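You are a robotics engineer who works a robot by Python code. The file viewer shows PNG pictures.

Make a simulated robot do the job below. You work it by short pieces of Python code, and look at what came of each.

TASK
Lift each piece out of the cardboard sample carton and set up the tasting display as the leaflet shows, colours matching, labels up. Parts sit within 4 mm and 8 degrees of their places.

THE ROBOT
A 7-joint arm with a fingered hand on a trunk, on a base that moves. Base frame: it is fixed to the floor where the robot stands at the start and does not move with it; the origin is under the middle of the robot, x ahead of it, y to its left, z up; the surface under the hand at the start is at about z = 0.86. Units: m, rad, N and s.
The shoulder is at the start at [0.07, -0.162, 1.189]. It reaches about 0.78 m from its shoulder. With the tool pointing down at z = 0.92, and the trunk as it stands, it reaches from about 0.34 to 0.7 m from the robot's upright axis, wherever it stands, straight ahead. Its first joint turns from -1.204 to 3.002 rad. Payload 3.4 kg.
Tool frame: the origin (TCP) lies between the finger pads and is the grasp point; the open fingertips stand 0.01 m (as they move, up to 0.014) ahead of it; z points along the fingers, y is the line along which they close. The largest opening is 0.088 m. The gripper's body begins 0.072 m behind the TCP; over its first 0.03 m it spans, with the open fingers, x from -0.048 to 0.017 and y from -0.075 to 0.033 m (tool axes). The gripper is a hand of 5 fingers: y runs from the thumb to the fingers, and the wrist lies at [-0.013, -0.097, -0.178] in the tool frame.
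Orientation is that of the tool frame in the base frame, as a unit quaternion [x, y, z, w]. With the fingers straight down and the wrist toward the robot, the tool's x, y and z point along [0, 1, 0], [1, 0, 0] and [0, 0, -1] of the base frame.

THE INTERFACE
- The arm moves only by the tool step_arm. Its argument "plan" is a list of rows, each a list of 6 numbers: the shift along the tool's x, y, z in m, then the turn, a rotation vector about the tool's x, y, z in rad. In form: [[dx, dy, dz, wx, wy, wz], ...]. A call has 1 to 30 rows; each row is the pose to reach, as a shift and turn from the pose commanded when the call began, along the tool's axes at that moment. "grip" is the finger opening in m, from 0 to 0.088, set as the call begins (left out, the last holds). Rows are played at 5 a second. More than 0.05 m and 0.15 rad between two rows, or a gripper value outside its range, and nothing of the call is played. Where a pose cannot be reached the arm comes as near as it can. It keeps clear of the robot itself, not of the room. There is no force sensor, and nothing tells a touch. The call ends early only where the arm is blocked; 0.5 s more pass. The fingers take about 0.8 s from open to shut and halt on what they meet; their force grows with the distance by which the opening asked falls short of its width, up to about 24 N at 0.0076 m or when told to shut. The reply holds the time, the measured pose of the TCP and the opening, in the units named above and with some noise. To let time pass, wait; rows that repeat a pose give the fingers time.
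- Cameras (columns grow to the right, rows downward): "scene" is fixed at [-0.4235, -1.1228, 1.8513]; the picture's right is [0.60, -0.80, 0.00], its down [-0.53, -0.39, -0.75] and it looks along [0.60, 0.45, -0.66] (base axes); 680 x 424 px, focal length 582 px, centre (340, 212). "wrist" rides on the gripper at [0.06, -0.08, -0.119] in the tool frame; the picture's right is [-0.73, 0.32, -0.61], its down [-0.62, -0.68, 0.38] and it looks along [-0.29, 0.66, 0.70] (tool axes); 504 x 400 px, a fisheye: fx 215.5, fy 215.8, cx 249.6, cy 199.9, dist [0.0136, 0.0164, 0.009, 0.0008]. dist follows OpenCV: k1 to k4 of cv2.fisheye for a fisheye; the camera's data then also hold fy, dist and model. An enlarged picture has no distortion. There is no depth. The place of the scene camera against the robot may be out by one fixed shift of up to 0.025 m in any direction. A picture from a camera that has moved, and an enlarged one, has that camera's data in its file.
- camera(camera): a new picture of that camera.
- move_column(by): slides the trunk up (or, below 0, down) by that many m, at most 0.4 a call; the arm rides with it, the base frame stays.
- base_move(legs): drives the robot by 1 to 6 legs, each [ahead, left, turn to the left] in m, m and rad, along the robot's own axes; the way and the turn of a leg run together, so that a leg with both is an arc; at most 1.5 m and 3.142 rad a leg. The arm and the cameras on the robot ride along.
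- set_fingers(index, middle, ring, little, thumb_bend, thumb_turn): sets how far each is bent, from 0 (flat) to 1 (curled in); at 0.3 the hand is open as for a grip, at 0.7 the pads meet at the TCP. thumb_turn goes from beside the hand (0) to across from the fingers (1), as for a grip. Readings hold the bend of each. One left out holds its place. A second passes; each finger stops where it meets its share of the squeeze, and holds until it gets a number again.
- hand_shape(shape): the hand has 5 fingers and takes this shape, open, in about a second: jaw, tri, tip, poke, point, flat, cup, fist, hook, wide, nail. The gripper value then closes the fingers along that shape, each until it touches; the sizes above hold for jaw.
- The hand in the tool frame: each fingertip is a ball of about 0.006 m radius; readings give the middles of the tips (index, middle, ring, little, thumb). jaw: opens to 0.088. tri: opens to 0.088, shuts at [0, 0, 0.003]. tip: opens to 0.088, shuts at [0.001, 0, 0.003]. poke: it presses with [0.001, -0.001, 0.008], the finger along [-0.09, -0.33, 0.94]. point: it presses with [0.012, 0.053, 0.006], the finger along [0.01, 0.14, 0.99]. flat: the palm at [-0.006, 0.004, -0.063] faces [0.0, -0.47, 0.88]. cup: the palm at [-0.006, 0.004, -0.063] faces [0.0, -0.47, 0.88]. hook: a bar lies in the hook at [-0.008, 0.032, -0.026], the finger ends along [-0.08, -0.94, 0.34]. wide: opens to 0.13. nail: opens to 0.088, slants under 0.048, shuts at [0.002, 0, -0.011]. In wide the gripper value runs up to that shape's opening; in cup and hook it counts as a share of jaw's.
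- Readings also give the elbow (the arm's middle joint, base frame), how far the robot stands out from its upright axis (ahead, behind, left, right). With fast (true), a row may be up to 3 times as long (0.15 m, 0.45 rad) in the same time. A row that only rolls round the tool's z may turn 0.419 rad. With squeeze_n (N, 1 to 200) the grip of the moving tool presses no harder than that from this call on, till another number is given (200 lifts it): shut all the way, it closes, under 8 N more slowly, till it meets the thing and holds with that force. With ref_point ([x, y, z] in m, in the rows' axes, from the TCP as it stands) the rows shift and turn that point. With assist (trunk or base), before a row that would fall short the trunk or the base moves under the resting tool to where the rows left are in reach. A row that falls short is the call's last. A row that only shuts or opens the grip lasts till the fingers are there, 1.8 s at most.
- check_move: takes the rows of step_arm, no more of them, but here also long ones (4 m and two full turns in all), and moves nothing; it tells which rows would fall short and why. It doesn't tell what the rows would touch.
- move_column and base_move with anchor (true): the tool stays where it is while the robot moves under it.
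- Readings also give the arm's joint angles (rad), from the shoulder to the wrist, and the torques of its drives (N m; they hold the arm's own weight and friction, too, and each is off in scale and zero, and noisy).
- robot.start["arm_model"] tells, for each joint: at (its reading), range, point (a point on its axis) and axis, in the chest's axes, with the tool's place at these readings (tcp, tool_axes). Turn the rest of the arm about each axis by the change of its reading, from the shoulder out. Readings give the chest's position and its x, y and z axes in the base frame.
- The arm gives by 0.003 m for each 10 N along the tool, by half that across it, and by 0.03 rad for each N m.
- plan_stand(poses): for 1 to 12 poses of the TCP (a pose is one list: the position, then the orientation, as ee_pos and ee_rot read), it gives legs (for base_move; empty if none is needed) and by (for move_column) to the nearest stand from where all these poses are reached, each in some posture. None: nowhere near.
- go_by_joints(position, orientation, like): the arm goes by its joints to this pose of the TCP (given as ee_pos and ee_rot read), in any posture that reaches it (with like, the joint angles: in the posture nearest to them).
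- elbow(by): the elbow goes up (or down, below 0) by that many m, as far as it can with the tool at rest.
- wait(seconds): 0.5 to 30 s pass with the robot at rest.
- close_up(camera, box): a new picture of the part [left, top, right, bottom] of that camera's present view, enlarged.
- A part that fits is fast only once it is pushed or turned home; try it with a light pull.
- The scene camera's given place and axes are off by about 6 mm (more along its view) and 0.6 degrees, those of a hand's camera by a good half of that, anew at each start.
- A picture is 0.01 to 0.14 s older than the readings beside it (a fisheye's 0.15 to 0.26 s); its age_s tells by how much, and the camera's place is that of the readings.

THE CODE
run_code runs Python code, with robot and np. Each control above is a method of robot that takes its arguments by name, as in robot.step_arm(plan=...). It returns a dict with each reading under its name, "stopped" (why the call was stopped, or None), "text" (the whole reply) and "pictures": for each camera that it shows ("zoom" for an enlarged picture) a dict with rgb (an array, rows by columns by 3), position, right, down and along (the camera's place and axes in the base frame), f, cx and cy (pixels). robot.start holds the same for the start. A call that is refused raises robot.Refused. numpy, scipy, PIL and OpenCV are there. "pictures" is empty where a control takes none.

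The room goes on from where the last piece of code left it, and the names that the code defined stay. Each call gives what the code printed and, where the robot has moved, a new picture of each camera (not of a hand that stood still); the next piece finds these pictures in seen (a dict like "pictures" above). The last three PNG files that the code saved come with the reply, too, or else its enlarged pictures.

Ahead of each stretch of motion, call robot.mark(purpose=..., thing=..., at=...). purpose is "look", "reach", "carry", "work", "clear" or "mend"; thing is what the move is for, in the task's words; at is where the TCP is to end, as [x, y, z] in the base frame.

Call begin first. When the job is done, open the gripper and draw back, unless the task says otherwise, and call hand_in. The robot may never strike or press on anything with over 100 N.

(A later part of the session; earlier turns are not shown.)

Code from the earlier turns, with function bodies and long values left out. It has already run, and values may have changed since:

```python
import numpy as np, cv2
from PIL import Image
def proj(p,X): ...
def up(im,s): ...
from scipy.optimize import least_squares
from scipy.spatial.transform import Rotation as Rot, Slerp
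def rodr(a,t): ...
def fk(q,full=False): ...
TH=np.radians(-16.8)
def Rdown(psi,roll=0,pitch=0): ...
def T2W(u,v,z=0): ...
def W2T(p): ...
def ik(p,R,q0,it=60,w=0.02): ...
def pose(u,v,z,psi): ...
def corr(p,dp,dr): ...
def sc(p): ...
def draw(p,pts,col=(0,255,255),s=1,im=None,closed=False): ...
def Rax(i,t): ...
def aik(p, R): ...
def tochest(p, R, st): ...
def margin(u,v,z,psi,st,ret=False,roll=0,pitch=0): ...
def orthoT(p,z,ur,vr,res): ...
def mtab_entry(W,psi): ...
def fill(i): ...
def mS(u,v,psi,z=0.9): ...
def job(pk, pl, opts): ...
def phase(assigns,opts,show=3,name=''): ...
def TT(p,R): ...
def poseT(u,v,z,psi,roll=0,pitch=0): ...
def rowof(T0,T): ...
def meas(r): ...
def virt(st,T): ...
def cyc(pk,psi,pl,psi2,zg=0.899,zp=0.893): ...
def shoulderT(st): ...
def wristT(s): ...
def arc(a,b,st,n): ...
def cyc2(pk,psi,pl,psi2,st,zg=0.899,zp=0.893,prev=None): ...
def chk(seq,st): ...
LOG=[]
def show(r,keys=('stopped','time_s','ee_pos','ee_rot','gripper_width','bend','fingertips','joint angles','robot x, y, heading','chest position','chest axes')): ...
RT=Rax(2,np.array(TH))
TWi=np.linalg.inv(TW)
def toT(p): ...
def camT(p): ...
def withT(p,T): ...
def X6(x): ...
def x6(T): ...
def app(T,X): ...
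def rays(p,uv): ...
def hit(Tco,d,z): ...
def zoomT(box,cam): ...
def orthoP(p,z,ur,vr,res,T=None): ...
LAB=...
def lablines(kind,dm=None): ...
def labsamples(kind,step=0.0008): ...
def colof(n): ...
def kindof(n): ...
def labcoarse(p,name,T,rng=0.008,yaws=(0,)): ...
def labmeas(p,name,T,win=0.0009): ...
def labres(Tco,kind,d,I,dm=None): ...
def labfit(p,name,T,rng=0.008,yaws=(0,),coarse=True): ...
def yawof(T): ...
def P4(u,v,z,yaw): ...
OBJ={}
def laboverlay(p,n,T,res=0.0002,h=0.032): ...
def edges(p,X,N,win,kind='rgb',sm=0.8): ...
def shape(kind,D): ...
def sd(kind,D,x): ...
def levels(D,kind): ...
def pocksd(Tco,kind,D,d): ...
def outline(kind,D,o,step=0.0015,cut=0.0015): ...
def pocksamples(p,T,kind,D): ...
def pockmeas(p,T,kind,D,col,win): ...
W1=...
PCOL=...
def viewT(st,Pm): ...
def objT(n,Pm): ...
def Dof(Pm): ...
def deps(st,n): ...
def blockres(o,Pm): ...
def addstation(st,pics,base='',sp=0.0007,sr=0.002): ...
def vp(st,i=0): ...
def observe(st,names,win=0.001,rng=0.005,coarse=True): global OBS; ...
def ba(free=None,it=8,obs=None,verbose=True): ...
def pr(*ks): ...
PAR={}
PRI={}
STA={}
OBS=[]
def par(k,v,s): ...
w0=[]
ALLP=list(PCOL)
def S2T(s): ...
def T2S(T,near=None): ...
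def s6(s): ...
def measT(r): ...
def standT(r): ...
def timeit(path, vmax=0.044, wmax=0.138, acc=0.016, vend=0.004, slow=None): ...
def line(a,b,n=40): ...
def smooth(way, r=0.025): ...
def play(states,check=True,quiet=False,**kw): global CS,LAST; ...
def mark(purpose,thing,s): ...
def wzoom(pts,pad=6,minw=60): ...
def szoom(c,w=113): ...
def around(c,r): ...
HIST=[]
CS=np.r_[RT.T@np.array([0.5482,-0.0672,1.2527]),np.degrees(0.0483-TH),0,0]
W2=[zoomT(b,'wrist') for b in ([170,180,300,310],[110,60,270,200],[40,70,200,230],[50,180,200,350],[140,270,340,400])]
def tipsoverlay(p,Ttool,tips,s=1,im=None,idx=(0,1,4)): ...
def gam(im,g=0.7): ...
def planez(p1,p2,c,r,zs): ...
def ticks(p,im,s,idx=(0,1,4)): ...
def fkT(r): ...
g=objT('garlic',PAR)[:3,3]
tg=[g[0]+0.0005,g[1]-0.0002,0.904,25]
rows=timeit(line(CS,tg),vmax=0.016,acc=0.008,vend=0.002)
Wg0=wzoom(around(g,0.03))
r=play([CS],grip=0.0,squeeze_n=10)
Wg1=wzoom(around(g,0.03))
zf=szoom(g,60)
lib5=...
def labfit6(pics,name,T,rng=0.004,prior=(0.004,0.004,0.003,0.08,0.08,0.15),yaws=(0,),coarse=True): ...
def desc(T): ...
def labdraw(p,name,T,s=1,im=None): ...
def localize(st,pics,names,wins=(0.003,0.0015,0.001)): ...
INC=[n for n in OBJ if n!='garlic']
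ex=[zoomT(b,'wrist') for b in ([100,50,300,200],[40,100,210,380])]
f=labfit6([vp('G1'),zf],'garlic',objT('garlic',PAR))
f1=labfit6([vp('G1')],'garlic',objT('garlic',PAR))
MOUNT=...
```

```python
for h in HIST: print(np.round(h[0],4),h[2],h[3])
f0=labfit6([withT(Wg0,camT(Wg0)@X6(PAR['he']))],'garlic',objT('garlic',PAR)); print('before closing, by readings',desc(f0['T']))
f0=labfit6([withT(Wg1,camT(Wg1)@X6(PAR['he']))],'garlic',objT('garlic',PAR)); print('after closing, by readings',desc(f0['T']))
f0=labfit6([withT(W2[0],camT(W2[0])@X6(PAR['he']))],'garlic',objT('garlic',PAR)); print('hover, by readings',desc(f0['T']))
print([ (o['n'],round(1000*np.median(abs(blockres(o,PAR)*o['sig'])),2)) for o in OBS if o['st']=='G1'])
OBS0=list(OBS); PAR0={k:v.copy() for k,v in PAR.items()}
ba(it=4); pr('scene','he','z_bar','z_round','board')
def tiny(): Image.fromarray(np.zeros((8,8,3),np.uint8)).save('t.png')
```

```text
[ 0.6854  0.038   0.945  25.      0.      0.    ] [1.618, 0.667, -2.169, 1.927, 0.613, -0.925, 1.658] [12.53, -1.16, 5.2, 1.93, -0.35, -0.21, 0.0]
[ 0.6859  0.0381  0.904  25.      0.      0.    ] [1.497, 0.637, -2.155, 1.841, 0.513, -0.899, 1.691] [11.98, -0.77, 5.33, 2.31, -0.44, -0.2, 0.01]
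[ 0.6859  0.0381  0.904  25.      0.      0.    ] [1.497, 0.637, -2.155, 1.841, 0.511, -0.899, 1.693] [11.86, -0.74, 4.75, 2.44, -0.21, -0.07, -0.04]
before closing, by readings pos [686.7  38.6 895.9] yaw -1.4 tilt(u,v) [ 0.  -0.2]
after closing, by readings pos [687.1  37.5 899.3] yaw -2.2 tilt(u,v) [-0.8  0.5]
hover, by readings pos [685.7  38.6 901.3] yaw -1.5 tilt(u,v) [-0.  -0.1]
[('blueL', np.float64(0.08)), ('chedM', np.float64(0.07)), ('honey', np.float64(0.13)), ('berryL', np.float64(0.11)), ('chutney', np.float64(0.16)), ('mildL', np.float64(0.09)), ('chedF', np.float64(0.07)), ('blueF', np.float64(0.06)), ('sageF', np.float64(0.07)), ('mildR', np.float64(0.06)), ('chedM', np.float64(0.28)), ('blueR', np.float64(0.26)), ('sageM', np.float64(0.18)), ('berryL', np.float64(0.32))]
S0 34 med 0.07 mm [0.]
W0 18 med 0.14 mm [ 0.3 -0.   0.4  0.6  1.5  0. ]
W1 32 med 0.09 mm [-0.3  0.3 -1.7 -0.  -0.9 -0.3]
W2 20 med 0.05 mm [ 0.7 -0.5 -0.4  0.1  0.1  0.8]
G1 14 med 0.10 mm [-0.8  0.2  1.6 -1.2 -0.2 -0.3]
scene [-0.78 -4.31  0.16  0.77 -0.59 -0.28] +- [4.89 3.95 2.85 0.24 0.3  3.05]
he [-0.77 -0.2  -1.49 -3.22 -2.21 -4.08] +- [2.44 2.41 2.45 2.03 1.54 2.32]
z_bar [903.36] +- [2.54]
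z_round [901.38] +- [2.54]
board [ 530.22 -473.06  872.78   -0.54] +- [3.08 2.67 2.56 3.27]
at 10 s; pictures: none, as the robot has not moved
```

```python
OBS=[o for o in OBS0 if o['st']!='G1']; PAR.update(PAR0); ba(it=3,verbose=False)
def carrypath(a,b,zc,st,lift=0.03,drop=0.03,r=0.025):
    a,b=s6(a),s6(b); a1=a.copy(); a1[2]=zc; b1=b.copy(); b1[2]=max(b[2]+drop,min(zc,b[2]+drop+0.02))
    ts=np.linspace(0,1,25)[1:]; mid=arc(a1,b1,st,ts)
    return smooth([a,a1]+mid+[b],r)
def slowfn(a,b,za=0.025,zb=0.02,va=0.012,vb=0.012):
    a,b=s6(a),s6(b)
    def f(p):
        v=1
        if np.linalg.norm(p[:3]-a[:3])<za: v=min(v,va)
        if np.linalg.norm(p[:3]-b[:3])<zb: v=min(v,vb)
        return v
    return f
STAND=standT(LAST); print(STAND)
c=objT('c2',PAR)[:3,3]; hov=[c[0],c[1],0.922,25+1.8]
path=carrypath(CS,hov,0.975,STAND)
rows=timeit(path,slow=slowfn(CS,hov,zb=0)); rows=np.vstack([rows,rows[-1:]]); print(np.round(rows[:,:4],3))
mark('carry','teal round piece (Garlic)',[c[0],c[1],0.89])
r=play(rows); print(r['fingertips'],r['bend'])
```

```text
(np.float64(0.16964839728966805), np.float64(-0.03151112973295224), np.float64(19.568554260671657), np.float64(1.266))
[[ 0.686  0.038  0.914 25.   ]
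 [ 0.686  0.038  0.925 25.   ]
 [ 0.686  0.038  0.941 25.   ]
 [ 0.685  0.032  0.969 25.019]
 [ 0.686 -0.009  0.975 25.147]
 [ 0.696 -0.05   0.975 25.295]
 [ 0.7   -0.093  0.974 25.443]
 [ 0.699 -0.136  0.974 25.591]
 [ 0.692 -0.178  0.974 25.739]
 [ 0.68  -0.219  0.974 25.887]
 [ 0.662 -0.258  0.973 26.034]
 [ 0.64  -0.295  0.973 26.182]
 [ 0.613 -0.328  0.973 26.329]
 [ 0.586 -0.361  0.973 26.473]
 [ 0.568 -0.4    0.972 26.595]
 [ 0.55  -0.439  0.972 26.706]
 [ 0.531 -0.47   0.96  26.794]
 [ 0.53  -0.472  0.933 26.8  ]
 [ 0.53  -0.472  0.922 26.8  ]
 [ 0.53  -0.472  0.922 26.8  ]]
t 15.1 rows 20 stopped None cmd [ 0.5299 -0.4716  0.922  26.8     0.      0.    ] err mm/deg [-2.3  2.1 -4.6 -0.3  0.2  0.1] w 0.0377 chest z 1.271
[[0.0066, 0.0237, 0.0035], [-0.007, 0.0259, 0.0029], [-0.0217, -0.0047, -0.0542], [-0.0314, -0.0054, -0.0575], [0.0003, -0.0253, 0.0021]] [0.53, 0.52, 1.0, 1.0, 0.54, 1.0]
at 15 s; pictures: scene, wrist
```

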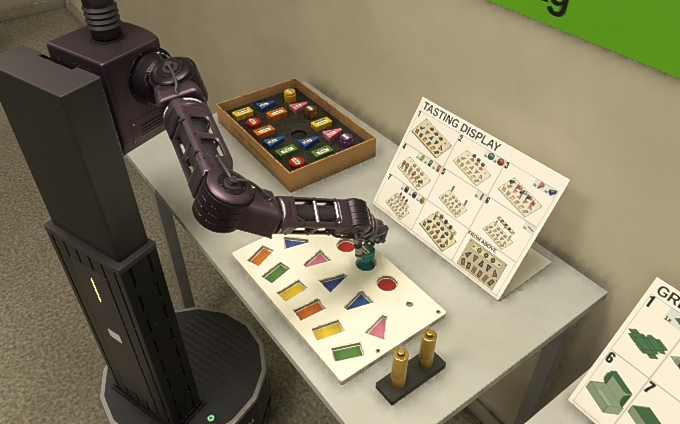

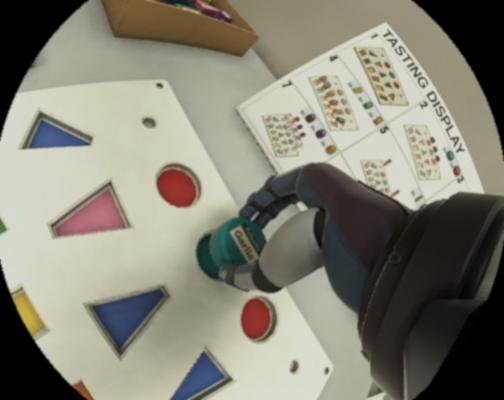

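```python
Tm=measT(LAST)
Wp=wzoom(around(Tm[:3,3],0.03))
ex=[zoomT(b,'wrist') for b in ([40,140,220,280],[70,260,290,400],[140,150,300,350])]
localize('P1',[Wp]+ex,[n for n in PCOL if n[0]!='x' and n!='c2'],wins=(0.005,0.003,0.0015,0.001))
print([ (o['n'],round(1000*np.median(abs(blockres(o,PAR)*o['sig'])),2)) for o in OBS if o['st']=='P1'])
ba(it=4); observe('P1',[n for n in PCOL if n[0]!='x' and n!='c2']); ba(it=3,verbose=False); pr('scene','he','z_bar','z_round','board','D_c','D_lv','D_w')
zf=szoom(Tm[:3,3]-[0,0,0.02],70)
Tg=viewT('P1',PAR)@np.linalg.inv(withT(Wg1,camT(Wg1))['position'][0]*0+viewT('G1',PAR))@f['T']
fp=labfit6([vp('P1'),zf],'garlic',Tg,0.005); print(desc(fp['T']),fp['n'],fp['med']); 
f1=labfit6([vp('P1')],'garlic',Tg,0.005); print(desc(f1['T']),f1['n'],f1['med']); print('pred',desc(Tg)); print('pocket',desc(objT('c2',PAR)))
def circ(p,T,r,z,im,s,col=(255,255,0)):
    a=np.linspace(0,2*np.pi,60); uv=(proj(p,app(T,np.c_[r*np.cos(a),r*np.sin(a),0*a+z]))+0.5)*s-0.5
    cv2.polylines(im,[np.round(uv*16).astype(np.int32)],True,col,1,cv2.LINE_AA,4)
a=labdraw(zf,'garlic',fp['T'],1.25); b=labdraw(vp('P1'),'garlic',fp['T'],530/504)
for p,im,s in((zf,a,1.25),(vp('P1'),b,530/504)):
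    circ(p,fp['T'],0.021,-0.024,im,s); circ(p,objT('c2',PAR),0.0245,0,im,s,(255,0,255))
Image.fromarray(gam(np.hstack([a,b]),0.8)).save('a.png')
```

```text
P1 7 med 0.20 mm [-2.2  4.   3.5  2.4 -1.7 -0.4]
[('w1', np.float64(0.24)), ('w2', np.float64(0.05)), ('c3', np.float64(0.23)), ('w2', np.float64(0.16)), ('w4', np.float64(0.23)), ('w5', np.float64(0.19)), ('c3', np.float64(0.3))]
S0 34 med 0.07 mm [0.]
W0 18 med 0.14 mm [ 0.2 -0.2  0.6  0.5  1.8  0.4]
W1 32 med 0.10 mm [-0.8 -0.  -1.3 -0.3 -0.7  0.5]
W2 20 med 0.06 mm [ 0.7 -0.6 -0.8 -0.2  0.2  1.6]
P1 7 med 0.09 mm [-0.2  0.8  1.6 -0.5 -0.9 -1.8]
scene [  2.75 -10.56   1.73   0.82  -0.63   3.3 ] +- [3.19 3.09 2.71 0.24 0.3  1.53]
he [ 0.12 -0.01 -1.09 -0.99 -3.25 -5.87] +- [2.44 2.42 2.45 1.43 1.23 1.47]
z_bar [902.7] +- [2.52]
z_round [900.72] +- [2.52]
board [ 532.75 -475.29  872.33    1.93] +- [2.5  2.48 2.54 1.93]
D_c [22.38] +- [0.15]
D_lv [11.06  2.67  2.46  1.28] +- [0.25 0.32 0.29 0.15]
D_w [ 38.76  18.5   14.63 278.19] +- [0.35 0.01 0.17 1.33]
pos [ 530.1 -473.6  916.8] yaw -0.7 tilt(u,v) [-0.4  0.9] [126, 72] 0.3385238595199222
pos [ 530.9 -473.8  915.8] yaw -0.7 tilt(u,v) [-0.8  0.8] [127] 0.12671738757092768
pred pos [ 528.  -473.   919.5] yaw -0.7 tilt(u,v) [-0.6  0.7]
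pocket pos [ 532.8 -475.3  872.3] yaw 0.1 tilt(u,v) [0. 0.]
at 15 s; pictures: a.png
```

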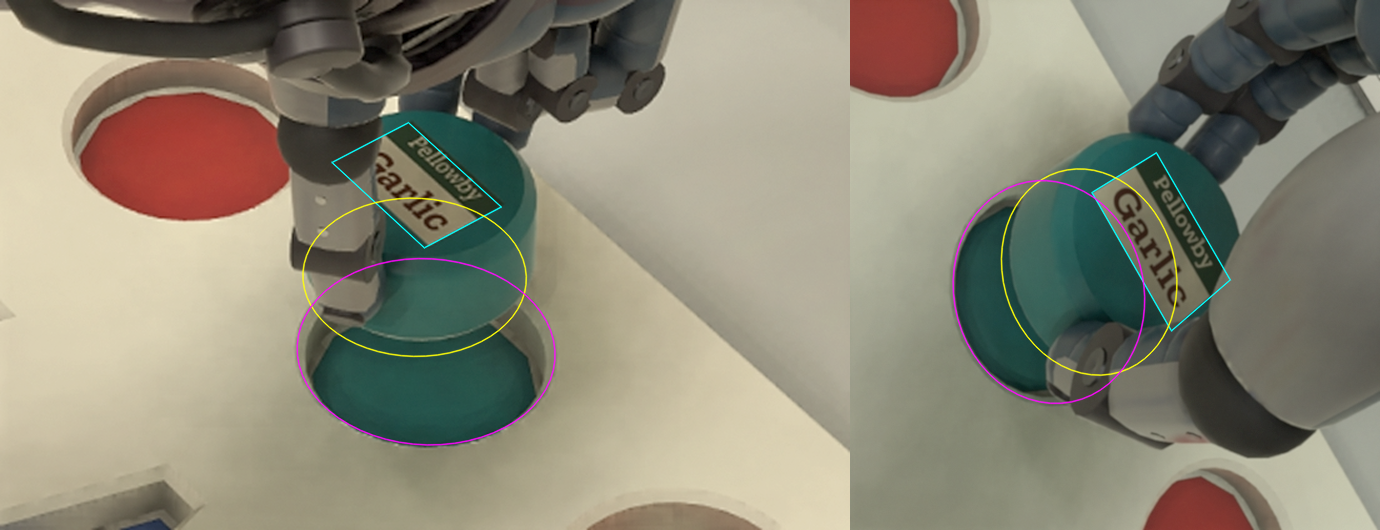

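```python
print(Wp['position'],[e['position'] for e in ex],Wp['age_s'],zf['age_s'])
r=robot.wait(seconds=0.5); LAST=r; LOG.append({k:v for k,v in r.items() if k!='pictures'}); Tm=measT(r); print(r['time_s'],T2S(Tm)-CS,r['fingertips'],r['gripper_width'])
Wp2=wzoom(around(Tm[:3,3],0.03))
ex2=[zoomT(b,'wrist') for b in ([40,140,220,280],[70,260,290,400],[140,150,300,350])]
print(Wp2['position'],[e['position'] for e in ex2])
BP=[n for n in PCOL if n[0]!='x']
localize('P2',[Wp2]+ex2,[n for n in BP if n!='c2'],wins=(0.005,0.003,0.0015,0.001))
print(desc(viewT('P1',PAR)),desc(viewT('P2',PAR)))
print([ (o['n'],len(o['d']),round(1000*np.median(abs(blockres(o,PAR)*o['sig'])),2)) for o in OBS if o['st']=='P2'])
zf=szoom(Tm[:3,3]-[0,0,0.02],70)
f1=labfit6([vp('P2')],'garlic',Tg,0.005); print(desc(f1['T']),f1['n'],f1['med'])
fs=labfit(zf,'garlic',f1['T'],0.005); print('scene at that height',desc(fs['T']),fs['score'])
ims=[]
for i in (1,2,3):
    p=vp('P2',i); im=p['rgb'].copy()
    for n in BP:
        X,N=pocksamples(p,objT(n,PAR),n[0],Dof(PAR))
        for uv in proj(p,X[(X-p['position'])@p['along']>0.02]):
            if 0<uv[0]<504 and 0<uv[1]<504: cv2.circle(im,tuple(np.round(uv).astype(int)),1,(0,255,0),-1)
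    ims.append(im)
Image.fromarray(np.hstack(ims)).save('a.png')
Image.fromarray(gam(np.hstack([labdraw(zf,'garlic',f1['T'],1.25),labdraw(vp('P2'),'garlic',f1['T'],530/504)]),0.8)).save('b.png')
```

```text
[ 0.43034433 -0.45315781  1.0368    ] [array([ 0.43034433, -0.45315781,  1.0368    ]), array([ 0.43034433, -0.45315781,  1.0368    ]), array([ 0.43034433, -0.45315781,  1.0368    ])] 0.194 0.035
15.6 [-0.00290425  0.00095726 -0.004      -0.34471579  0.24907663  0.06029169] [[0.0066, 0.0237, 0.0035], [-0.007, 0.0259, 0.0029], [-0.0217, -0.0047, -0.0542], [-0.0314, -0.0054, -0.0575], [0.0003, -0.0253, 0.0021]] 0.0377
[ 0.43099641 -0.45358768  1.037     ] [array([ 0.43099641, -0.45358768,  1.037     ]), array([ 0.43099641, -0.45358768,  1.037     ]), array([ 0.43099641, -0.45358768,  1.037     ])]
P2 7 med 0.10 mm [ 0.3  1.9  1.  -0.2 -0.6 -3.3]
pos [ 429.4 -452.5 1039.3] yaw -39.2 tilt(u,v) [40.9  2.1] pos [ 430.6 -451.8 1038.8] yaw -39.2 tilt(u,v) [41.   2.1]
[('w1', 40, np.float64(0.05)), ('w2', 40, np.float64(0.05)), ('c3', 23, np.float64(0.34)), ('w2', 40, np.float64(0.12)), ('w4', 40, np.float64(0.22)), ('w5', 40, np.float64(0.15)), ('c3', 23, np.float64(0.12))]
pos [ 532.  -473.   915.4] yaw -0.7 tilt(u,v) [-0.8  0.8] [127] 0.13422534095456434
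scene at that height pos [ 532.5 -472.7  915.4] yaw -0.4 tilt(u,v) [-0.8  0.8] 0.7092034
at 16 s; pictures: scene, wrist, a.png, b.png
```

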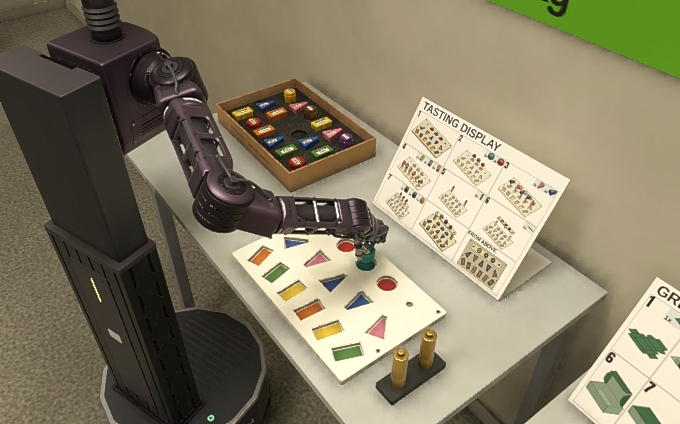

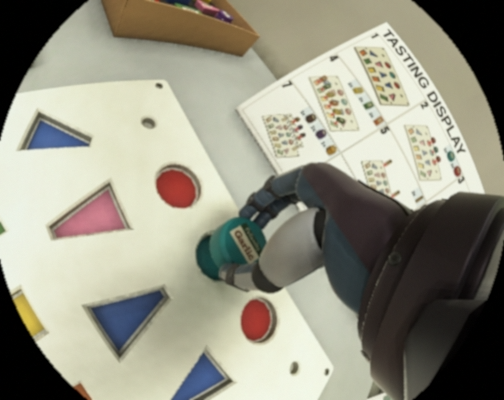

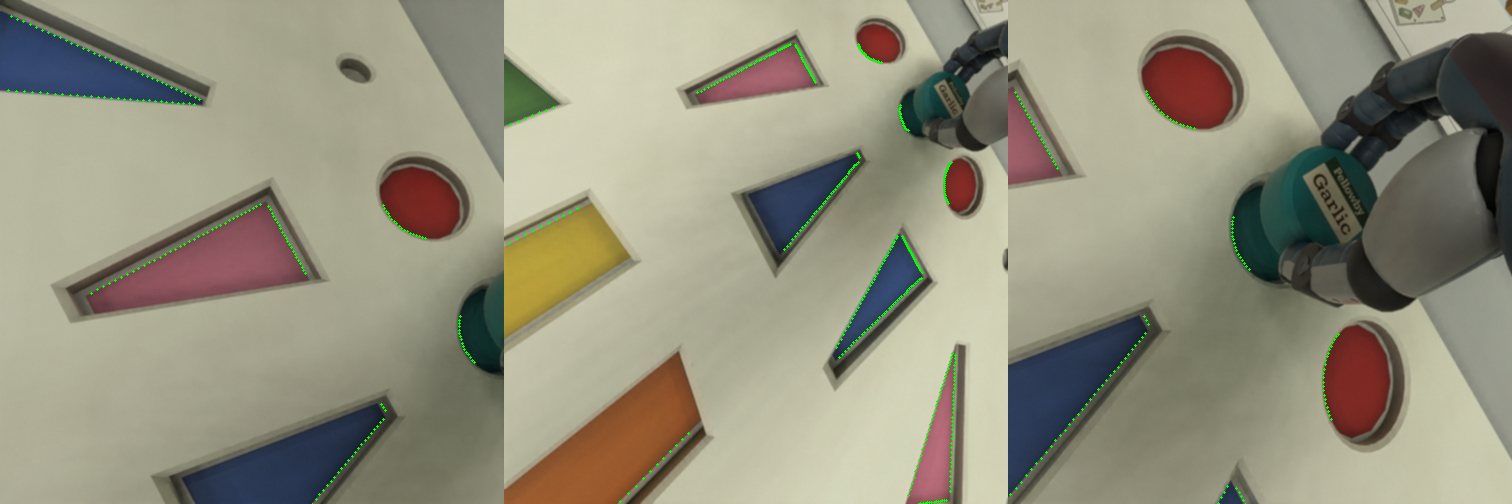

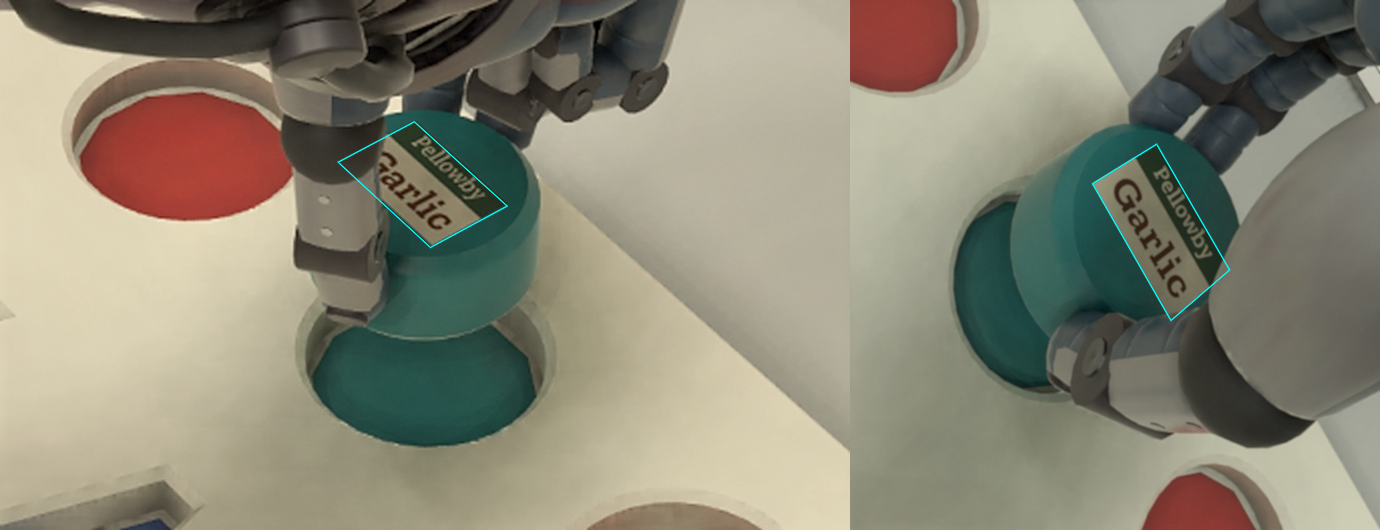

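```python
lib6=r'''
def pocksamples(p,T,kind,D):
    Tco=np.linalg.inv(T)@camT(p); Xs=[];Ns=[]
    for li,(z,o) in enumerate(levels(D,kind)):
        if kind=='c' and li==2: continue
        x,n=outline(kind,D,o); X=np.c_[x,np.full(len(x),z)]; d=(X-Tco[:3,3])@Tco[:3,:3]
        S=pocksd(Tco,kind,D,d); k=(S.argmax(0)==li)
        if kind=='c': k&=S[2]<-0.0015
        Xs.append(X[k]); Ns.append(np.c_[n,np.zeros(len(n))][k])
    return app(T,np.concatenate(Xs)),np.concatenate(Ns)@T[:3,:3].T
def pockmeas(p,T,kind,D,col,win):
    X,N=pocksamples(p,T,kind,D)
    if len(X)==0: return np.zeros((0,3))
    c=np.array(col,float); gr=np.array([1,0.97,0.80]); gr/=np.linalg.norm(gr); dv=c-(c@gr)*gr; nn=np.linalg.norm(dv)
    uv,ok,st=edges(p,X,N,win,dv/nn)
    ui=np.clip(np.nan_to_num(proj(p,X-N*(win+0.0012))),-5,32000).astype(np.float32); ci=cv2.remap(p['rgb'],ui[None,:,0],ui[None,:,1],cv2.INTER_LINEAR)[0].astype(float)
    ok&=(ci@c)/(np.linalg.norm(ci,axis=1)*np.linalg.norm(c)+1e-6)>0.965
    ok&=st>0.4*np.maximum(ci@dv/nn,0.3*nn)
    return rays(p,uv[ok])
def rebase(n=40,verbose=True):
    global CS
    H=HIST[-n:]; c=S2T(CS)[:3,3]
    def E(x): return TT(c+x[:3],Rot.from_rotvec(x[3:]).as_matrix())@TT(-c,np.eye(3))
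    def f(x):
        r=[]
        for h in H:
            A=E(x)@S2T(h[0]); B=S2T(h[1]); r+=list((B[:3,3]-A[:3,3])/0.001)+list(Rot.from_matrix(B[:3,:3]@A[:3,:3].T).as_rotvec()/0.004)
        return np.array(r)
    s=least_squares(f,np.zeros(6),loss='soft_l1',x_scale=1e-3)
    for i,h in enumerate(HIST): HIST[i]=(T2S(E(s.x)@S2T(h[0]),h[0][3]),)+tuple(h[1:])
    CS=T2S(E(s.x)@S2T(CS),CS[3])
    if verbose: print('rebase',np.round(s.x*1000,1),'rms',np.round(np.sqrt((s.fun.reshape(-1,6)**2).mean(0)),1))
'''
exec(lib6); open('lib6.py','w').write(lib6)
OBS=[o for o in OBS if o['st']!='P1']
for k in ('st_W0','st_W1','st_W2','st_P2','st_G1'): PRI[k][1][:]=[0.0012]*3+[0.002]*3
observe('G1',INC); OBS=[o for o in OBS if not(o['st']=='G1' and np.median(abs(blockres(o,PAR)*o['sig']))>0.0006)]
for _ in range(2):
    for st in ('S0','W0','W1'): observe(st,ALLP)
    observe('P2',[n for n in BP if n!='c2']); ba(it=4,verbose=_==1)
pr('scene','he','z_bar','z_round','board','D_c','D_lv','D_w','D_b')
print([ (o['n'],len(o['d']),round(float(1000*np.median(abs(blockres(o,PAR)*o['sig']))),2)) for o in OBS if o['st']=='P2'])
zf=withT(zf,viewT('S0',PAR))
fp=labfit6([vp('P2'),zf],'garlic',f1['T'],0.005); print(desc(fp['T']),fp['n'],fp['med']); print('pocket',desc(objT('c2',PAR)))
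a=labdraw(zf,'garlic',fp['T'],1.25); b=labdraw(vp('P2'),'garlic',fp['T'],530/504)
for p,im,s in((zf,a,1.25),(vp('P2'),b,530/504)):
    circ(p,fp['T'],0.021,-0.022,im,s)
Image.fromarray(gam(np.hstack([a,b]),0.8)).save('a.png')
HIST.insert(0,(np.r_[RT.T@np.array([0.5482,-0.0672,1.2527]),np.degrees(0.0483-TH),0,0],T2S(measT(LOG[2])),None,None))
HIST.append((CS.copy(),T2S(measT(LAST)),None,None))
rebase(); print(CS)
```

```text
S0 34 med 0.07 mm [0.]
W0 20 med 0.17 mm [ 0.5 -0.3  0.2  0.5  0.3  0.4]
W1 33 med 0.10 mm [-0.8 -0.1 -1.7  0.  -1.9  0.5]
W2 20 med 0.05 mm [ 0.6 -1.4 -0.7  0.9 -0.5  1.8]
G1 3 med 0.06 mm [-0.7 -0.7  1.4 -0.5  0.2  0.6]
P2 10 med 0.14 mm [ 0.2  2.6  0.9 -2.   2.4 -3. ]
scene [ 0.29 -7.64  1.32  0.62 -0.62  0.78] +- [3.68 3.48 2.84 0.22 0.29 2.08]
he [-0.26 -0.6  -0.91 -3.95 -2.2  -4.92] +- [2.46 2.45 2.47 1.59 1.33 1.69]
z_bar [902.93] +- [2.55]
z_round [900.95] +- [2.55]
board [ 531.56 -474.34  874.04    1.07] +- [2.64 2.58 2.56 2.38]
D_c [22.6] +- [0.12]
D_lv [11.77  3.98  3.65  1.79] +- [0.19 0.24 0.22 0.09]
D_w [ 38.17  18.5   14.73 278.47] +- [0.23 0.01 0.11 1.05]
D_b [29.63 15.72] +- [0.1 0.1]
[('w1', 40, 0.06), ('w2', 40, 0.22), ('w3', 40, 0.07), ('c3', 22, 0.37), ('w2', 40, 0.17), ('w3', 40, 0.28), ('w4', 40, 0.29), ('w5', 40, 0.14), ('c3', 22, 0.08), ('w3', 40, 0.07)]
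pos [ 531.2 -472.1  915.4] yaw -0.7 tilt(u,v) [-0.7  1.1] [127, 111] 0.3230320370939134
pocket pos [ 531.6 -474.3  874. ] yaw 0.1 tilt(u,v) [0. 0.]
rebase [-2.5  2.  -3.7  6.2  2.1 -2.4] rms [0.2 0.7 0.6 0.5 0.4 0.8]
[ 0.52742214 -0.46957386  0.91829258 26.66419697  0.37178437 -0.05062357]
at 16 s; pictures: a.png
```

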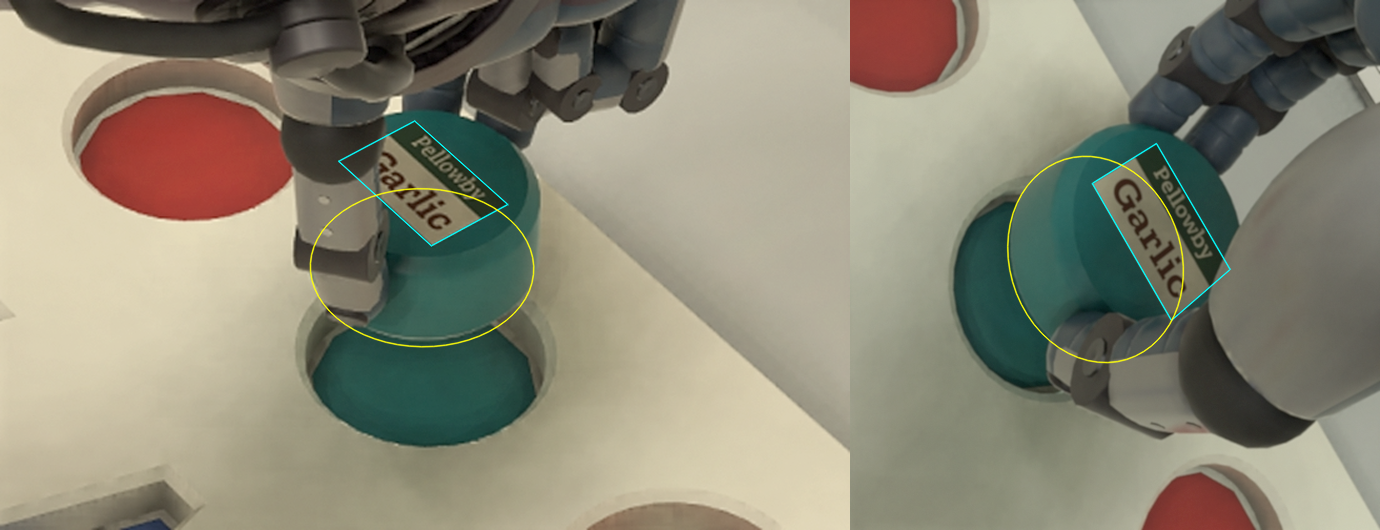

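```python
def shifttest(cam,b1,b2):
    A=zoomT(b1,cam); B_=zoomT(b2,cam); H,W=A['rgb'].shape[:2]
    u,v=np.meshgrid(np.arange(W),np.arange(H)); k=B_['f']/A['f']
    m=cv2.remap(B_['rgb'],((u-A['cx'])*k+B_['cx']).astype(np.float32),((v-A['cy'])*k+B_['cy']).astype(np.float32),cv2.INTER_CUBIC)
    a=cv2.GaussianBlur(A['rgb'].mean(2).astype(np.float32),(0,0),0.6/k); b=m.mean(2).astype(np.float32)
    M=np.eye(2,3,dtype=np.float32); cc,M=cv2.findTransformECC(a,b,M,cv2.MOTION_TRANSLATION)
    print(cam,'k',k,'shift in coarse px',M[:,2]*k,cc)
shifttest('wrist',[150,150,220,220],[60,100,330,370]); shifttest('wrist',[80,280,170,370],[70,260,290,400]); shifttest('scene',[300,270,413,340],[100,120,580,420])
ims=[]
for n in ('w3','w2','c1'):
    T=objT(n,PAR); p=withT(wzoom(around(T[:3,3]+([0.01 if n=='w3' else -0.01 if n=='w2' else 0,0,0]),0.028),pad=0),viewT('P2',PAR)); im=p['rgb'].copy()
    for (z,o),col in zip(levels(Dof(PAR),n[0]),[(255,0,0),(0,160,0),(0,255,255)]):
        x,_=outline(n[0],Dof(PAR),o,0.003)
        for uv in proj(p,app(T,np.c_[x,np.full(len(x),z)])): cv2.circle(im,tuple(np.round(uv*16).astype(int)),16,col,-1,cv2.LINE_AA,4)
    ims.append(im)
Image.fromarray(np.hstack(ims)).save('a.png')
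```

```text
wrist k 0.18140144073346431 shift in coarse px [0.18573835 0.11886956] 0.9973967139181812
wrist k 0.3567052416609939 shift in coarse px [0.10159253 0.24320817] 0.997976889290174
scene k 0.23485777866537333 shift in coarse px [-0.03391449 -0.03719903] 0.9864264512368427
at 16 s; pictures: a.png
```

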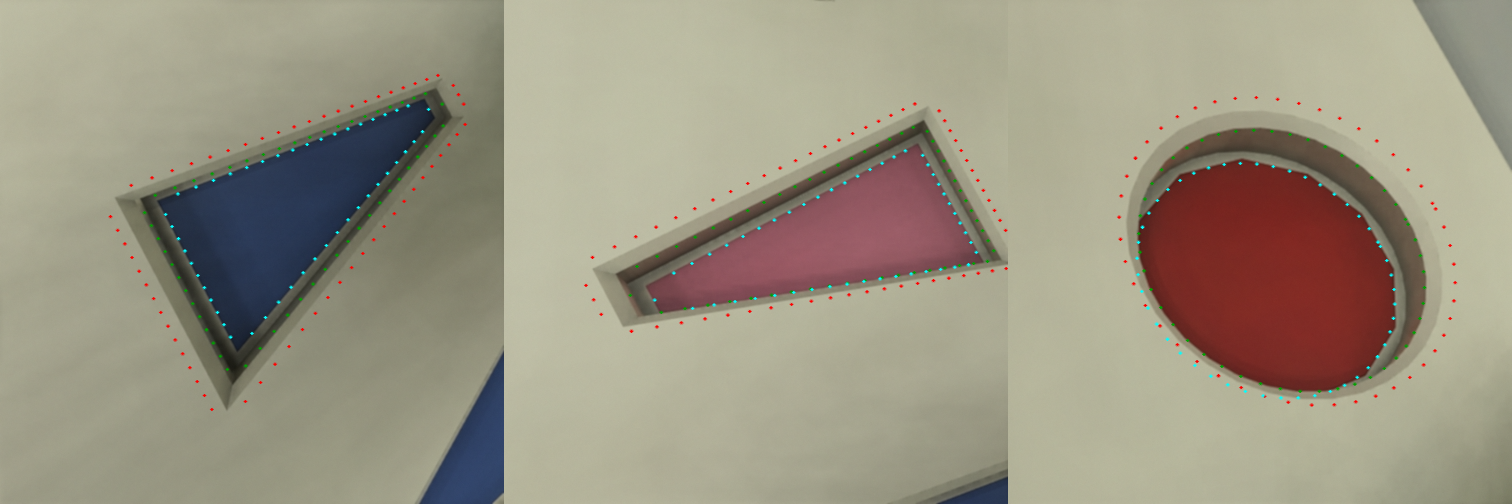

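```python
lib7=r'''
def rimmeas(p,T,kind,D,win):
    out=[];I=[]; cam=p['position']
    for li in (0,1):
        z,o=levels(D,kind)[li]; x,n=outline(kind,D,o,cut=0.002); X=app(T,np.c_[x,np.full(len(x),z)]); N=np.c_[n,np.zeros(len(n))]@T[:3,:3].T
        v=cam-X; tanv=-(v*N).sum(1)/v[:,2]; ppm=np.linalg.norm(proj(p,X+N*1e-4)-proj(p,X),axis=1)/1e-4
        k=((1+tanv)*0.002*ppm>4)&(tanv>-0.5) if li==0 else (tanv*0.007*ppm>4)&(tanv>0.2)
        if k.sum()<3: continue
        uv,ok,st=edges(p,X[k],N[k],win,-np.ones(3)/3,sm=1.0); ok&=st>(4 if li==0 else 12)
        out.append(rays(p,uv[ok])); I+=[li]*int(ok.sum())
    return (np.concatenate(out),np.array(I,int)) if out else (np.zeros((0,3)),np.zeros(0,int))
def blockres(o,Pm):
    Tco=np.linalg.inv(objT(o['n'],Pm))@viewT(o['st'],Pm)
    if o['n'] in PCOL:
        S=pocksd(Tco,o['n'][0],Dof(Pm),o['d'])
        return (S.max(0) if o['I'] is None else S[o['I'],np.arange(S.shape[1])])/o['sig']
    k=kindof(o['n']); return labres(Tco,k,o['d'],o['I'],Pm['L_'+k])/o['sig']
def observe(st,names,win=0.001,rng=0.005,coarse=True):
    global OBS
    OBS=[o for o in OBS if not(o['st']==st and o['n'] in names)]
    for k in LAB: LAB[k]=list(PAR['L_'+k])
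    for i in range(len(STA[st]['pics'])):
        p=vp(st,i); H,W=p['rgb'].shape[:2]
        if p['f']<250: continue
        for n in names:
            T=objT(n,PAR); c=proj(p,T[:3,3]); dist=(T[:3,3]-p['position'])@p['along']
            if dist<0.03 or not(0<c[0]<W and 0<c[1]<H): continue
            ms=[]
            if n in PCOL:
                d=pockmeas(p,T,n[0],Dof(PAR),PCOL[n],win)
                if len(d)<20: continue
                ms.append((d,None))
                if win<=0.001:
                    d,I=rimmeas(p,T,n[0],Dof(PAR),0.0008)
                    if len(d)>15: ms.append((d,I))
            else:
                f=labfit(p,n,T,rng,coarse=coarse)
                if f is None or f['score']<0.6 or f['frac']<0.55: continue
                ms.append((f['d'],f['I']))
            for d,I in ms:
                k=np.linspace(0,len(d)-1,min(len(d),40)).astype(int)
                OBS.append(dict(st=st,n=n,d=d[k],I=None if I is None else I[k],sig=0.00012+0.45*dist/p['f']))
'''
exec(lib7); open('lib7.py','w').write(lib7)
pics=[Wp2]+[wzoom(around(objT(n,PAR)[:3,3],0.04),pad=0) for n in ('w1','w2','w3','w4','w5','c1','c3')]
STA['P2']['pics']=pics; print([round(p['f']) for p in pics])
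PAR['D_lv'][:]=[0.0103,0.0025,0.0024,0.0015]; PAR['board'][2]-=0.0015
for it in range(3):
    for st in ('S0','W0','W1'): observe(st,ALLP)
    observe('P2',[n for n in BP if n!='c2']); ba(it=4,verbose=it==2)
pr('scene','he','z_bar','z_round','board','D_c','D_lv','D_w','D_b','D_x','shelf')
print([ (o['n'],round(float(1000*np.median(abs(blockres(o,PAR)*o['sig']))),2)) for o in OBS if o['st']=='P2'])
zf=withT(zf,viewT('S0',PAR))
fp=labfit6([vp('P2'),zf],'garlic',f1['T'],0.005); print(desc(fp['T']),fp['n'],fp['med']); print('pocket',desc(objT('c2',PAR)))
f1=labfit6([vp('P2')],'garlic',f1['T'],0.005); print(desc(f1['T']),f1['n'],f1['med'])
ims=[]
for n,i in (('w3',3),('w2',2),('c1',6)):
    T=objT(n,PAR); p=vp('P2',i); im=p['rgb'].copy()
    for (z,o),col in zip(levels(Dof(PAR),n[0]),[(255,0,0),(0,160,0),(0,255,255)]):
        x,_=outline(n[0],Dof(PAR),o,0.004)
        for uv in proj(p,app(T,np.c_[x,np.full(len(x),z)])): cv2.circle(im,tuple(np.round(uv*16).astype(int)),16,col,-1,cv2.LINE_AA,4)
    ims.append(im[100:400])
Image.fromarray(np.hstack(ims)).save('a.png')
```

```text
[802, 240, 428, 260, 530, 694, 838, 646]
S0 51 med 0.09 mm [0.]
W0 27 med 0.15 mm [ 0.6 -0.5  0.3  0.7  1.3  0.5]
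W1 33 med 0.09 mm [-0.7 -0.3 -1.8  0.  -1.1  0.4]
W2 20 med 0.05 mm [ 0.6 -1.3 -0.6  0.8  0.1  1.7]
G1 3 med 0.06 mm [-0.8 -0.7  1.4 -0.6  0.2  0.5]
P2 16 med 0.06 mm [ 0.1  2.8  0.8 -1.6 -0.1 -2.7]
scene [ 1.67 -6.84  0.14  0.85 -0.78  1.36] +- [3.66 3.47 2.83 0.2  0.27 2.06]
he [-0.19 -0.72 -0.83 -3.08 -2.2  -5.22] +- [2.46 2.45 2.47 1.56 1.29 1.68]
z_bar [903.07] +- [2.55]
z_round [901.1] +- [2.55]
board [ 531.94 -473.95  872.66    1.08] +- [2.64 2.58 2.55 2.29]
D_c [22.76] +- [0.04]
D_lv [10.11  2.1   1.95  2.07] +- [0.04 0.03 0.02 0.02]
D_w [ 38.83  18.5   15.1  278.51] +- [0.12 0.01 0.04 0.68]
D_b [29.79 15.85] +- [0.06 0.03]
D_x [18.58 10.08] +- [0.04 0.06]
shelf [402.82 -37.01 872.55  -0.49] +- [2.48 2.5  2.55 2.1 ]
[('w2', 0.13), ('w2', 0.04), ('w3', 0.1), ('w3', 0.08), ('w3', 0.19), ('w3', 0.07), ('w4', 0.25), ('w4', 0.02), ('w3', 0.05), ('w3', 0.05), ('w4', 0.05), ('w4', 0.03), ('w4', 0.04), ('w4', 0.03), ('c3', 0.04), ('c3', 0.04)]
pos [ 531.6 -471.6  915.7] yaw -0.7 tilt(u,v) [-0.9  1.2] [127, 111] 0.3762128010378166
pocket pos [ 531.9 -474.   872.7] yaw 0.1 tilt(u,v) [0. 0.]
pos [ 531.9 -471.8  915.1] yaw -0.9 tilt(u,v) [-0.9  1.1] [127] 0.13072017625000623
at 16 s; pictures: a.png
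```

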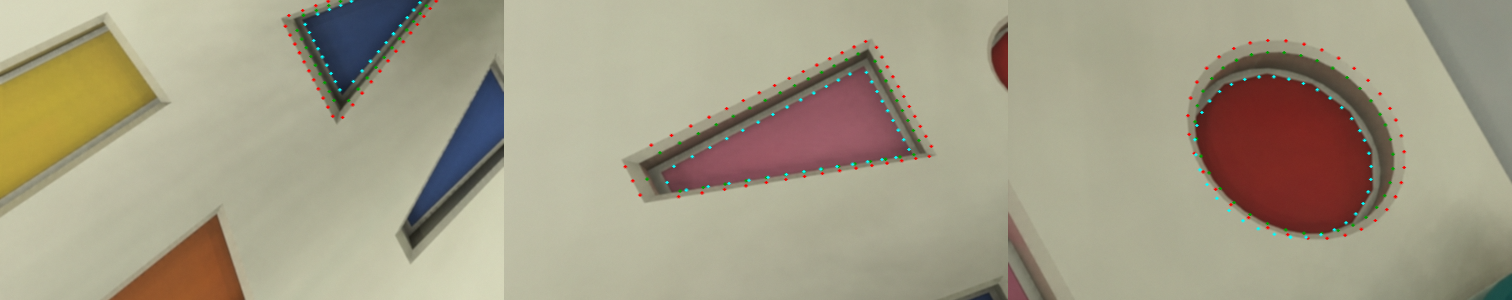

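```python
HT={'round':0.020,'bar':0.022,'wedge':0.022,'jar':0.038}
def placetarget(Tp,Tgoal,name,dz=0.0,yaw=True,tilt=True):
    # Tp: label pose now; Tgoal: label pose wanted; returns tool state
    H=HT[kindof(name)]; Tb=Tp@TT([0,0,-H*0.8],np.eye(3)); Tg=Tgoal@TT([0,0,-H*0.8+dz],np.eye(3))
    Rd=Tg[:3,:3]@Tb[:3,:3].T; rv=Rot.from_matrix(Rd).as_rotvec()*[tilt,tilt,yaw]; Rd=Rot.from_rotvec(rv).as_matrix()
    D=TT(Tg[:3,3],Rd)@TT(-Tb[:3,3],np.eye(3)); return T2S(D@S2T(CS),CS[3])
def goalT(pl,name,flip=0): return objT(pl,PAR)@P4(0,0,-0.010+HT[kindof(name)],flip)
tg=placetarget(fp['T'],goalT('c2','garlic'),'garlic',dz=0.0005); print(np.round(tg-CS,4))
def descend(tg,first=0.008,vmax=0.012,dwell=1):
    a=CS.copy(); b=s6(tg); m=b.copy(); m[2]=a[2]-min(first,0.4*(a[2]-b[2]))
    rows=timeit(smooth([a,m,b],0.003),vmax=vmax,acc=0.006,vend=0.002)
    return np.vstack([rows]+[rows[-1:]]*dwell)
rows=descend(tg); print(np.round(rows,4))
r=play(rows); print(r['fingertips'],r['joint torques'])
zf=szoom(objT('c2',PAR)[:3,3],70); fs=labfit(zf,'garlic',goalT('c2','garlic'),0.006); print(desc(fs['T']),fs['score'])
Image.fromarray(zf['rgb']).save('a.png')
```

```text
[ 0.0004 -0.0024 -0.0324  0.7783  1.5195  0.2545]
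[[ 0.5277 -0.4715  0.9119 27.2716  1.5575  0.148 ]
 [ 0.5278 -0.472   0.9008 27.4425  1.8913  0.2039]
 [ 0.5278 -0.472   0.8906 27.4425  1.8913  0.2039]
 [ 0.5278 -0.472   0.8859 27.4425  1.8913  0.2039]
 [ 0.5278 -0.472   0.8859 27.4425  1.8913  0.2039]]
t 16.8 rows 5 stopped None cmd [ 0.5278 -0.472   0.8859 27.4425  1.8913  0.2039] err mm/deg [-0.5 -1.   1.  -0.1 -0.3 -0.2] w 0.0377 chest z 1.271
[[0.0066, 0.0237, 0.0035], [-0.007, 0.0259, 0.0029], [-0.0217, -0.0047, -0.0542], [-0.0314, -0.0054, -0.0575], [0.0003, -0.0253, 0.0021]] [-1.97, -5.25, 5.12, 2.37, 0.21, 0.12, -0.01]
pos [ 533.  -476.1  882.7] yaw 0.0 tilt(u,v) [0. 0.] 0.60160804
at 17 s; pictures: scene, wrist, a.png
```

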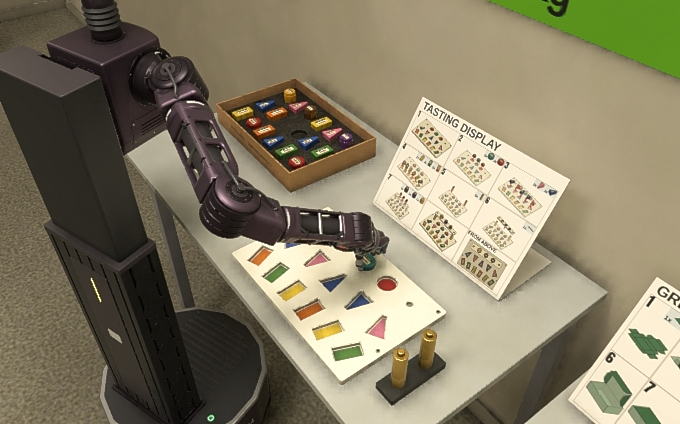

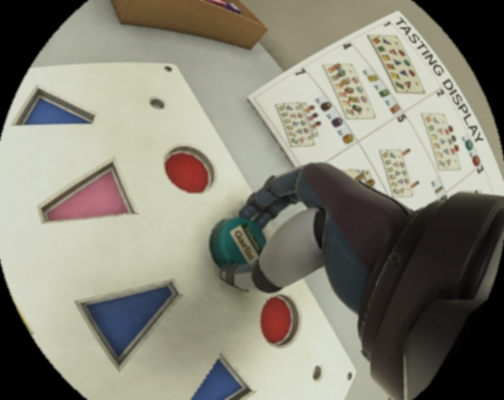

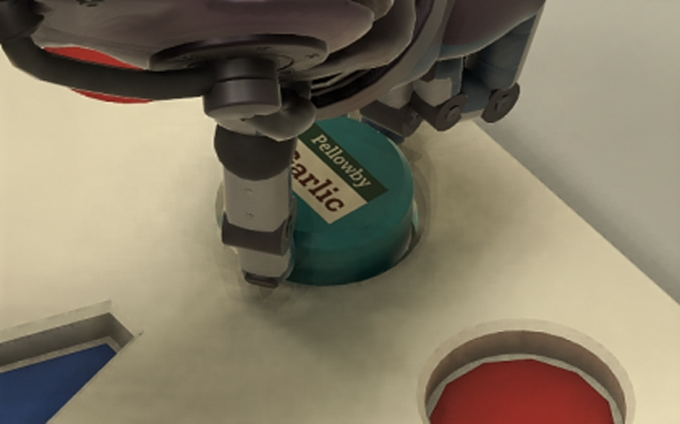

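```python
lib8=r'''
def truetool(st): return viewT(st,PAR)@np.linalg.inv(MOUNT@X6(PAR['he']))
RMIN=0.28
def arc(a,b,st,n):
    a=s6(a); b=s6(b); sh=shoulderT(st); wa=wristT(a)[:2]-sh; wb=wristT(b)[:2]-sh
    ra,rb=np.linalg.norm(wa),np.linalg.norm(wb); aa,ab=np.arctan2(wa[1],wa[0]),np.arctan2(wb[1],wb[0])
    tt=np.linspace(0,1,101)[1:-1]; d=wb-wa; nrm=np.array([-d[1],d[0]])/np.linalg.norm(d)
    if nrm@(wa+wb)<0: nrm=-nrm
    rm=min(RMIN,ra,rb)
    for bul in np.arange(0,0.3,0.005):
        w=wa+d*tt[:,None]+nrm*(bul*4*tt*(1-tt))[:,None]
        if np.linalg.norm(w,axis=1).min()>=rm-0.012: break
    out=[]
    for t in (np.arange(1,n+1)/n if np.isscalar(n) else n):
        s=a+(b-a)*t; s[:2]+=sh+wa+d*t+nrm*bul*4*t*(1-t)-wristT(s)[:2]; out.append(s)
    return out
def transit(a,b,za,zb,r=0.022):
    # up from a to za, across (height going from za to zb), down to b
    a,b=s6(a),s6(b); a1=a.copy(); a1[2]=max(za,a[2]); b1=b.copy(); b1[2]=max(zb,b[2])
    mid=arc(a1,b1,STAND,np.linspace(0,1,25)[1:]); hi=max(a1[2],b1[2])
    for i,m in enumerate(mid):
        t=(i+1)/24; m[2]=hi-(hi-b1[2])*np.clip((t-0.65)/0.35,0,1)-(hi-a1[2])*np.clip((0.35-t)/0.35,0,1)
    return smooth([a,a1]+mid+[b],r)
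def rowsfor(path,dwell,za=0.02,va=0.014,zb=0.012,vb=0.008):
    rows=timeit(path,slow=slowfn(path[0],path[-1],za,zb,va,vb),vend=0.002); return np.vstack([rows]+[rows[-1:]]*dwell)
def playlong(rows,**kw):
    if len(rows)>30:
        k=len(rows)-30; raise RuntimeError('too long %d'%len(rows))
    return play(rows,**kw)
NAME={'mild':'red round piece (Mild)','garl':'teal round piece (Garlic)','blue':'blue wedge (Blue)','berr':'pink wedge (Berry)','ched':'orange bar (Cheddar)','sage':'green bar (Sage)','goud':'yellow bar (Gouda)','hone':'yellow jar (Honey)','chut':'brown jar (Chutney)','fig':'purple jar (Fig)'}
nm=lambda n:NAME[n[:4]]
def grasppose(name,psi,off=(0,0),dz=None,roll=0):
    T=objT(name,PAR); k=kindof(name); p=app(T,np.array([off[0],off[1],GZ[k] if dz is None else dz]))
    return np.r_[p,yawof(T)+psi,roll,0]
def release(name,opening):
    mark('clear',nm(name) if name[:4] in NAME else name,CS); r=play([CS],grip=opening,quiet=True); print('released',r['gripper_width'])
def tohover(name,g,opening,hz=0.942,za=0.93,zb=0.965):
    h=g.copy(); h[2]=hz; mark('reach',nm(name),g)
    return playlong(rowsfor(transit(CS,h,za,zb),1),grip=opening)
def lookcarton(st,name):
    w=toT(robot.camera(camera='wrist')['pictures']['wrist']); T=objT(name,PAR)
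    pics=[wzoom(around(T[:3,3],0.035))]
    others=sorted([n for n in INC if n!=name],key=lambda n:np.linalg.norm(objT(n,PAR)[:3,3]-w['position']))
    for n in others:
        c=proj(w,objT(n,PAR)[:3,3])
        if 45<c[0]<255 and 45<c[1]<360 and len(pics)<7 and np.hypot(c[0]-250,c[1]-200)<200: pics.append(wzoom(around(objT(n,PAR)[:3,3],0.025),pad=0))
    addstation(st,pics,sp=0.0013)
    for _ in range(2):
        observe(st,INC,rng=0.006); ba(free=['st_'+st],it=3,obs=[o for o in OBS if o['st']==st],verbose=False)
    ba(it=3,verbose=False); o=[o for o in OBS if o['st']==st]
    tt=T2S(truetool(st),CS[3]); print(st,len(o),'blocks, med %.2f'%(1000*np.median(np.concatenate([abs(blockres(a,PAR))*a['sig'] for a in o]))),'true-cmd',np.round(np.r_[(tt-CS)[:3]*1000,(tt-CS)[3:]],1),'he',np.round(PAR['he']*1000,1))
    return tt
'''
exec(lib8); open('lib8.py','w').write(lib8)
GZ={'round':0.0025,'bar':0.001,'wedge':0.001,'jar':-0.012}
print('in hand',np.round(np.linalg.inv(truetool('P2'))@fp['T'],4)[:3,3], 'G1 tool',T2S(truetool('G1')),'garlic',desc(objT('garlic',PAR)))
release('garlic',0.054)
g=grasppose('mildR',46); print(g)
tohover('mildR',g,0.054)
tt=lookcarton('H2','mildR')
zf=szoom(objT('c2',PAR)[:3,3],70); fs=labfit(zf,'garlic',goalT('c2','garlic'),0.006); print(desc(fs['T']),fs['score'],desc(objT('c2',PAR)))
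Image.fromarray(np.hstack([zf['rgb'],vp('H2')['rgb'][40:464]])).save('a.png')
```

```text
in hand [-0.0043  0.0014  0.0035] G1 tool [ 0.68403917  0.04007221  0.90446658 25.07397977  0.39727718 -0.06802779] garlic pos [687.1  37.9 901.1] yaw -1.4 tilt(u,v) [0. 0.]
released 0.0548
[ 0.60338253 -0.08231296  0.9035966  44.54185928  0.          0.        ]
t 21.8 rows 16 stopped None cmd [ 0.6034 -0.0823  0.942  44.5419  0.      0.    ] err mm/deg [ 1.1 -0.1  2.  -0.2 -0.2 -0.1] w 0.0543 chest z 1.2672
H2 11 blocks, med 0.05 true-cmd [ 0.2 -0.2  2.8 -0.1 -0.2 -0.1] he [-1.7 -1.4 -1.7 -3.  -1.9 -4.9]
pos [ 531.6 -471.3  882.7] yaw 0.5 tilt(u,v) [0. 0.] 0.84420985 pos [ 530.9 -472.4  872.7] yaw 0.1 tilt(u,v) [0. 0.]
at 22 s; pictures: scene, wrist, a.png
```

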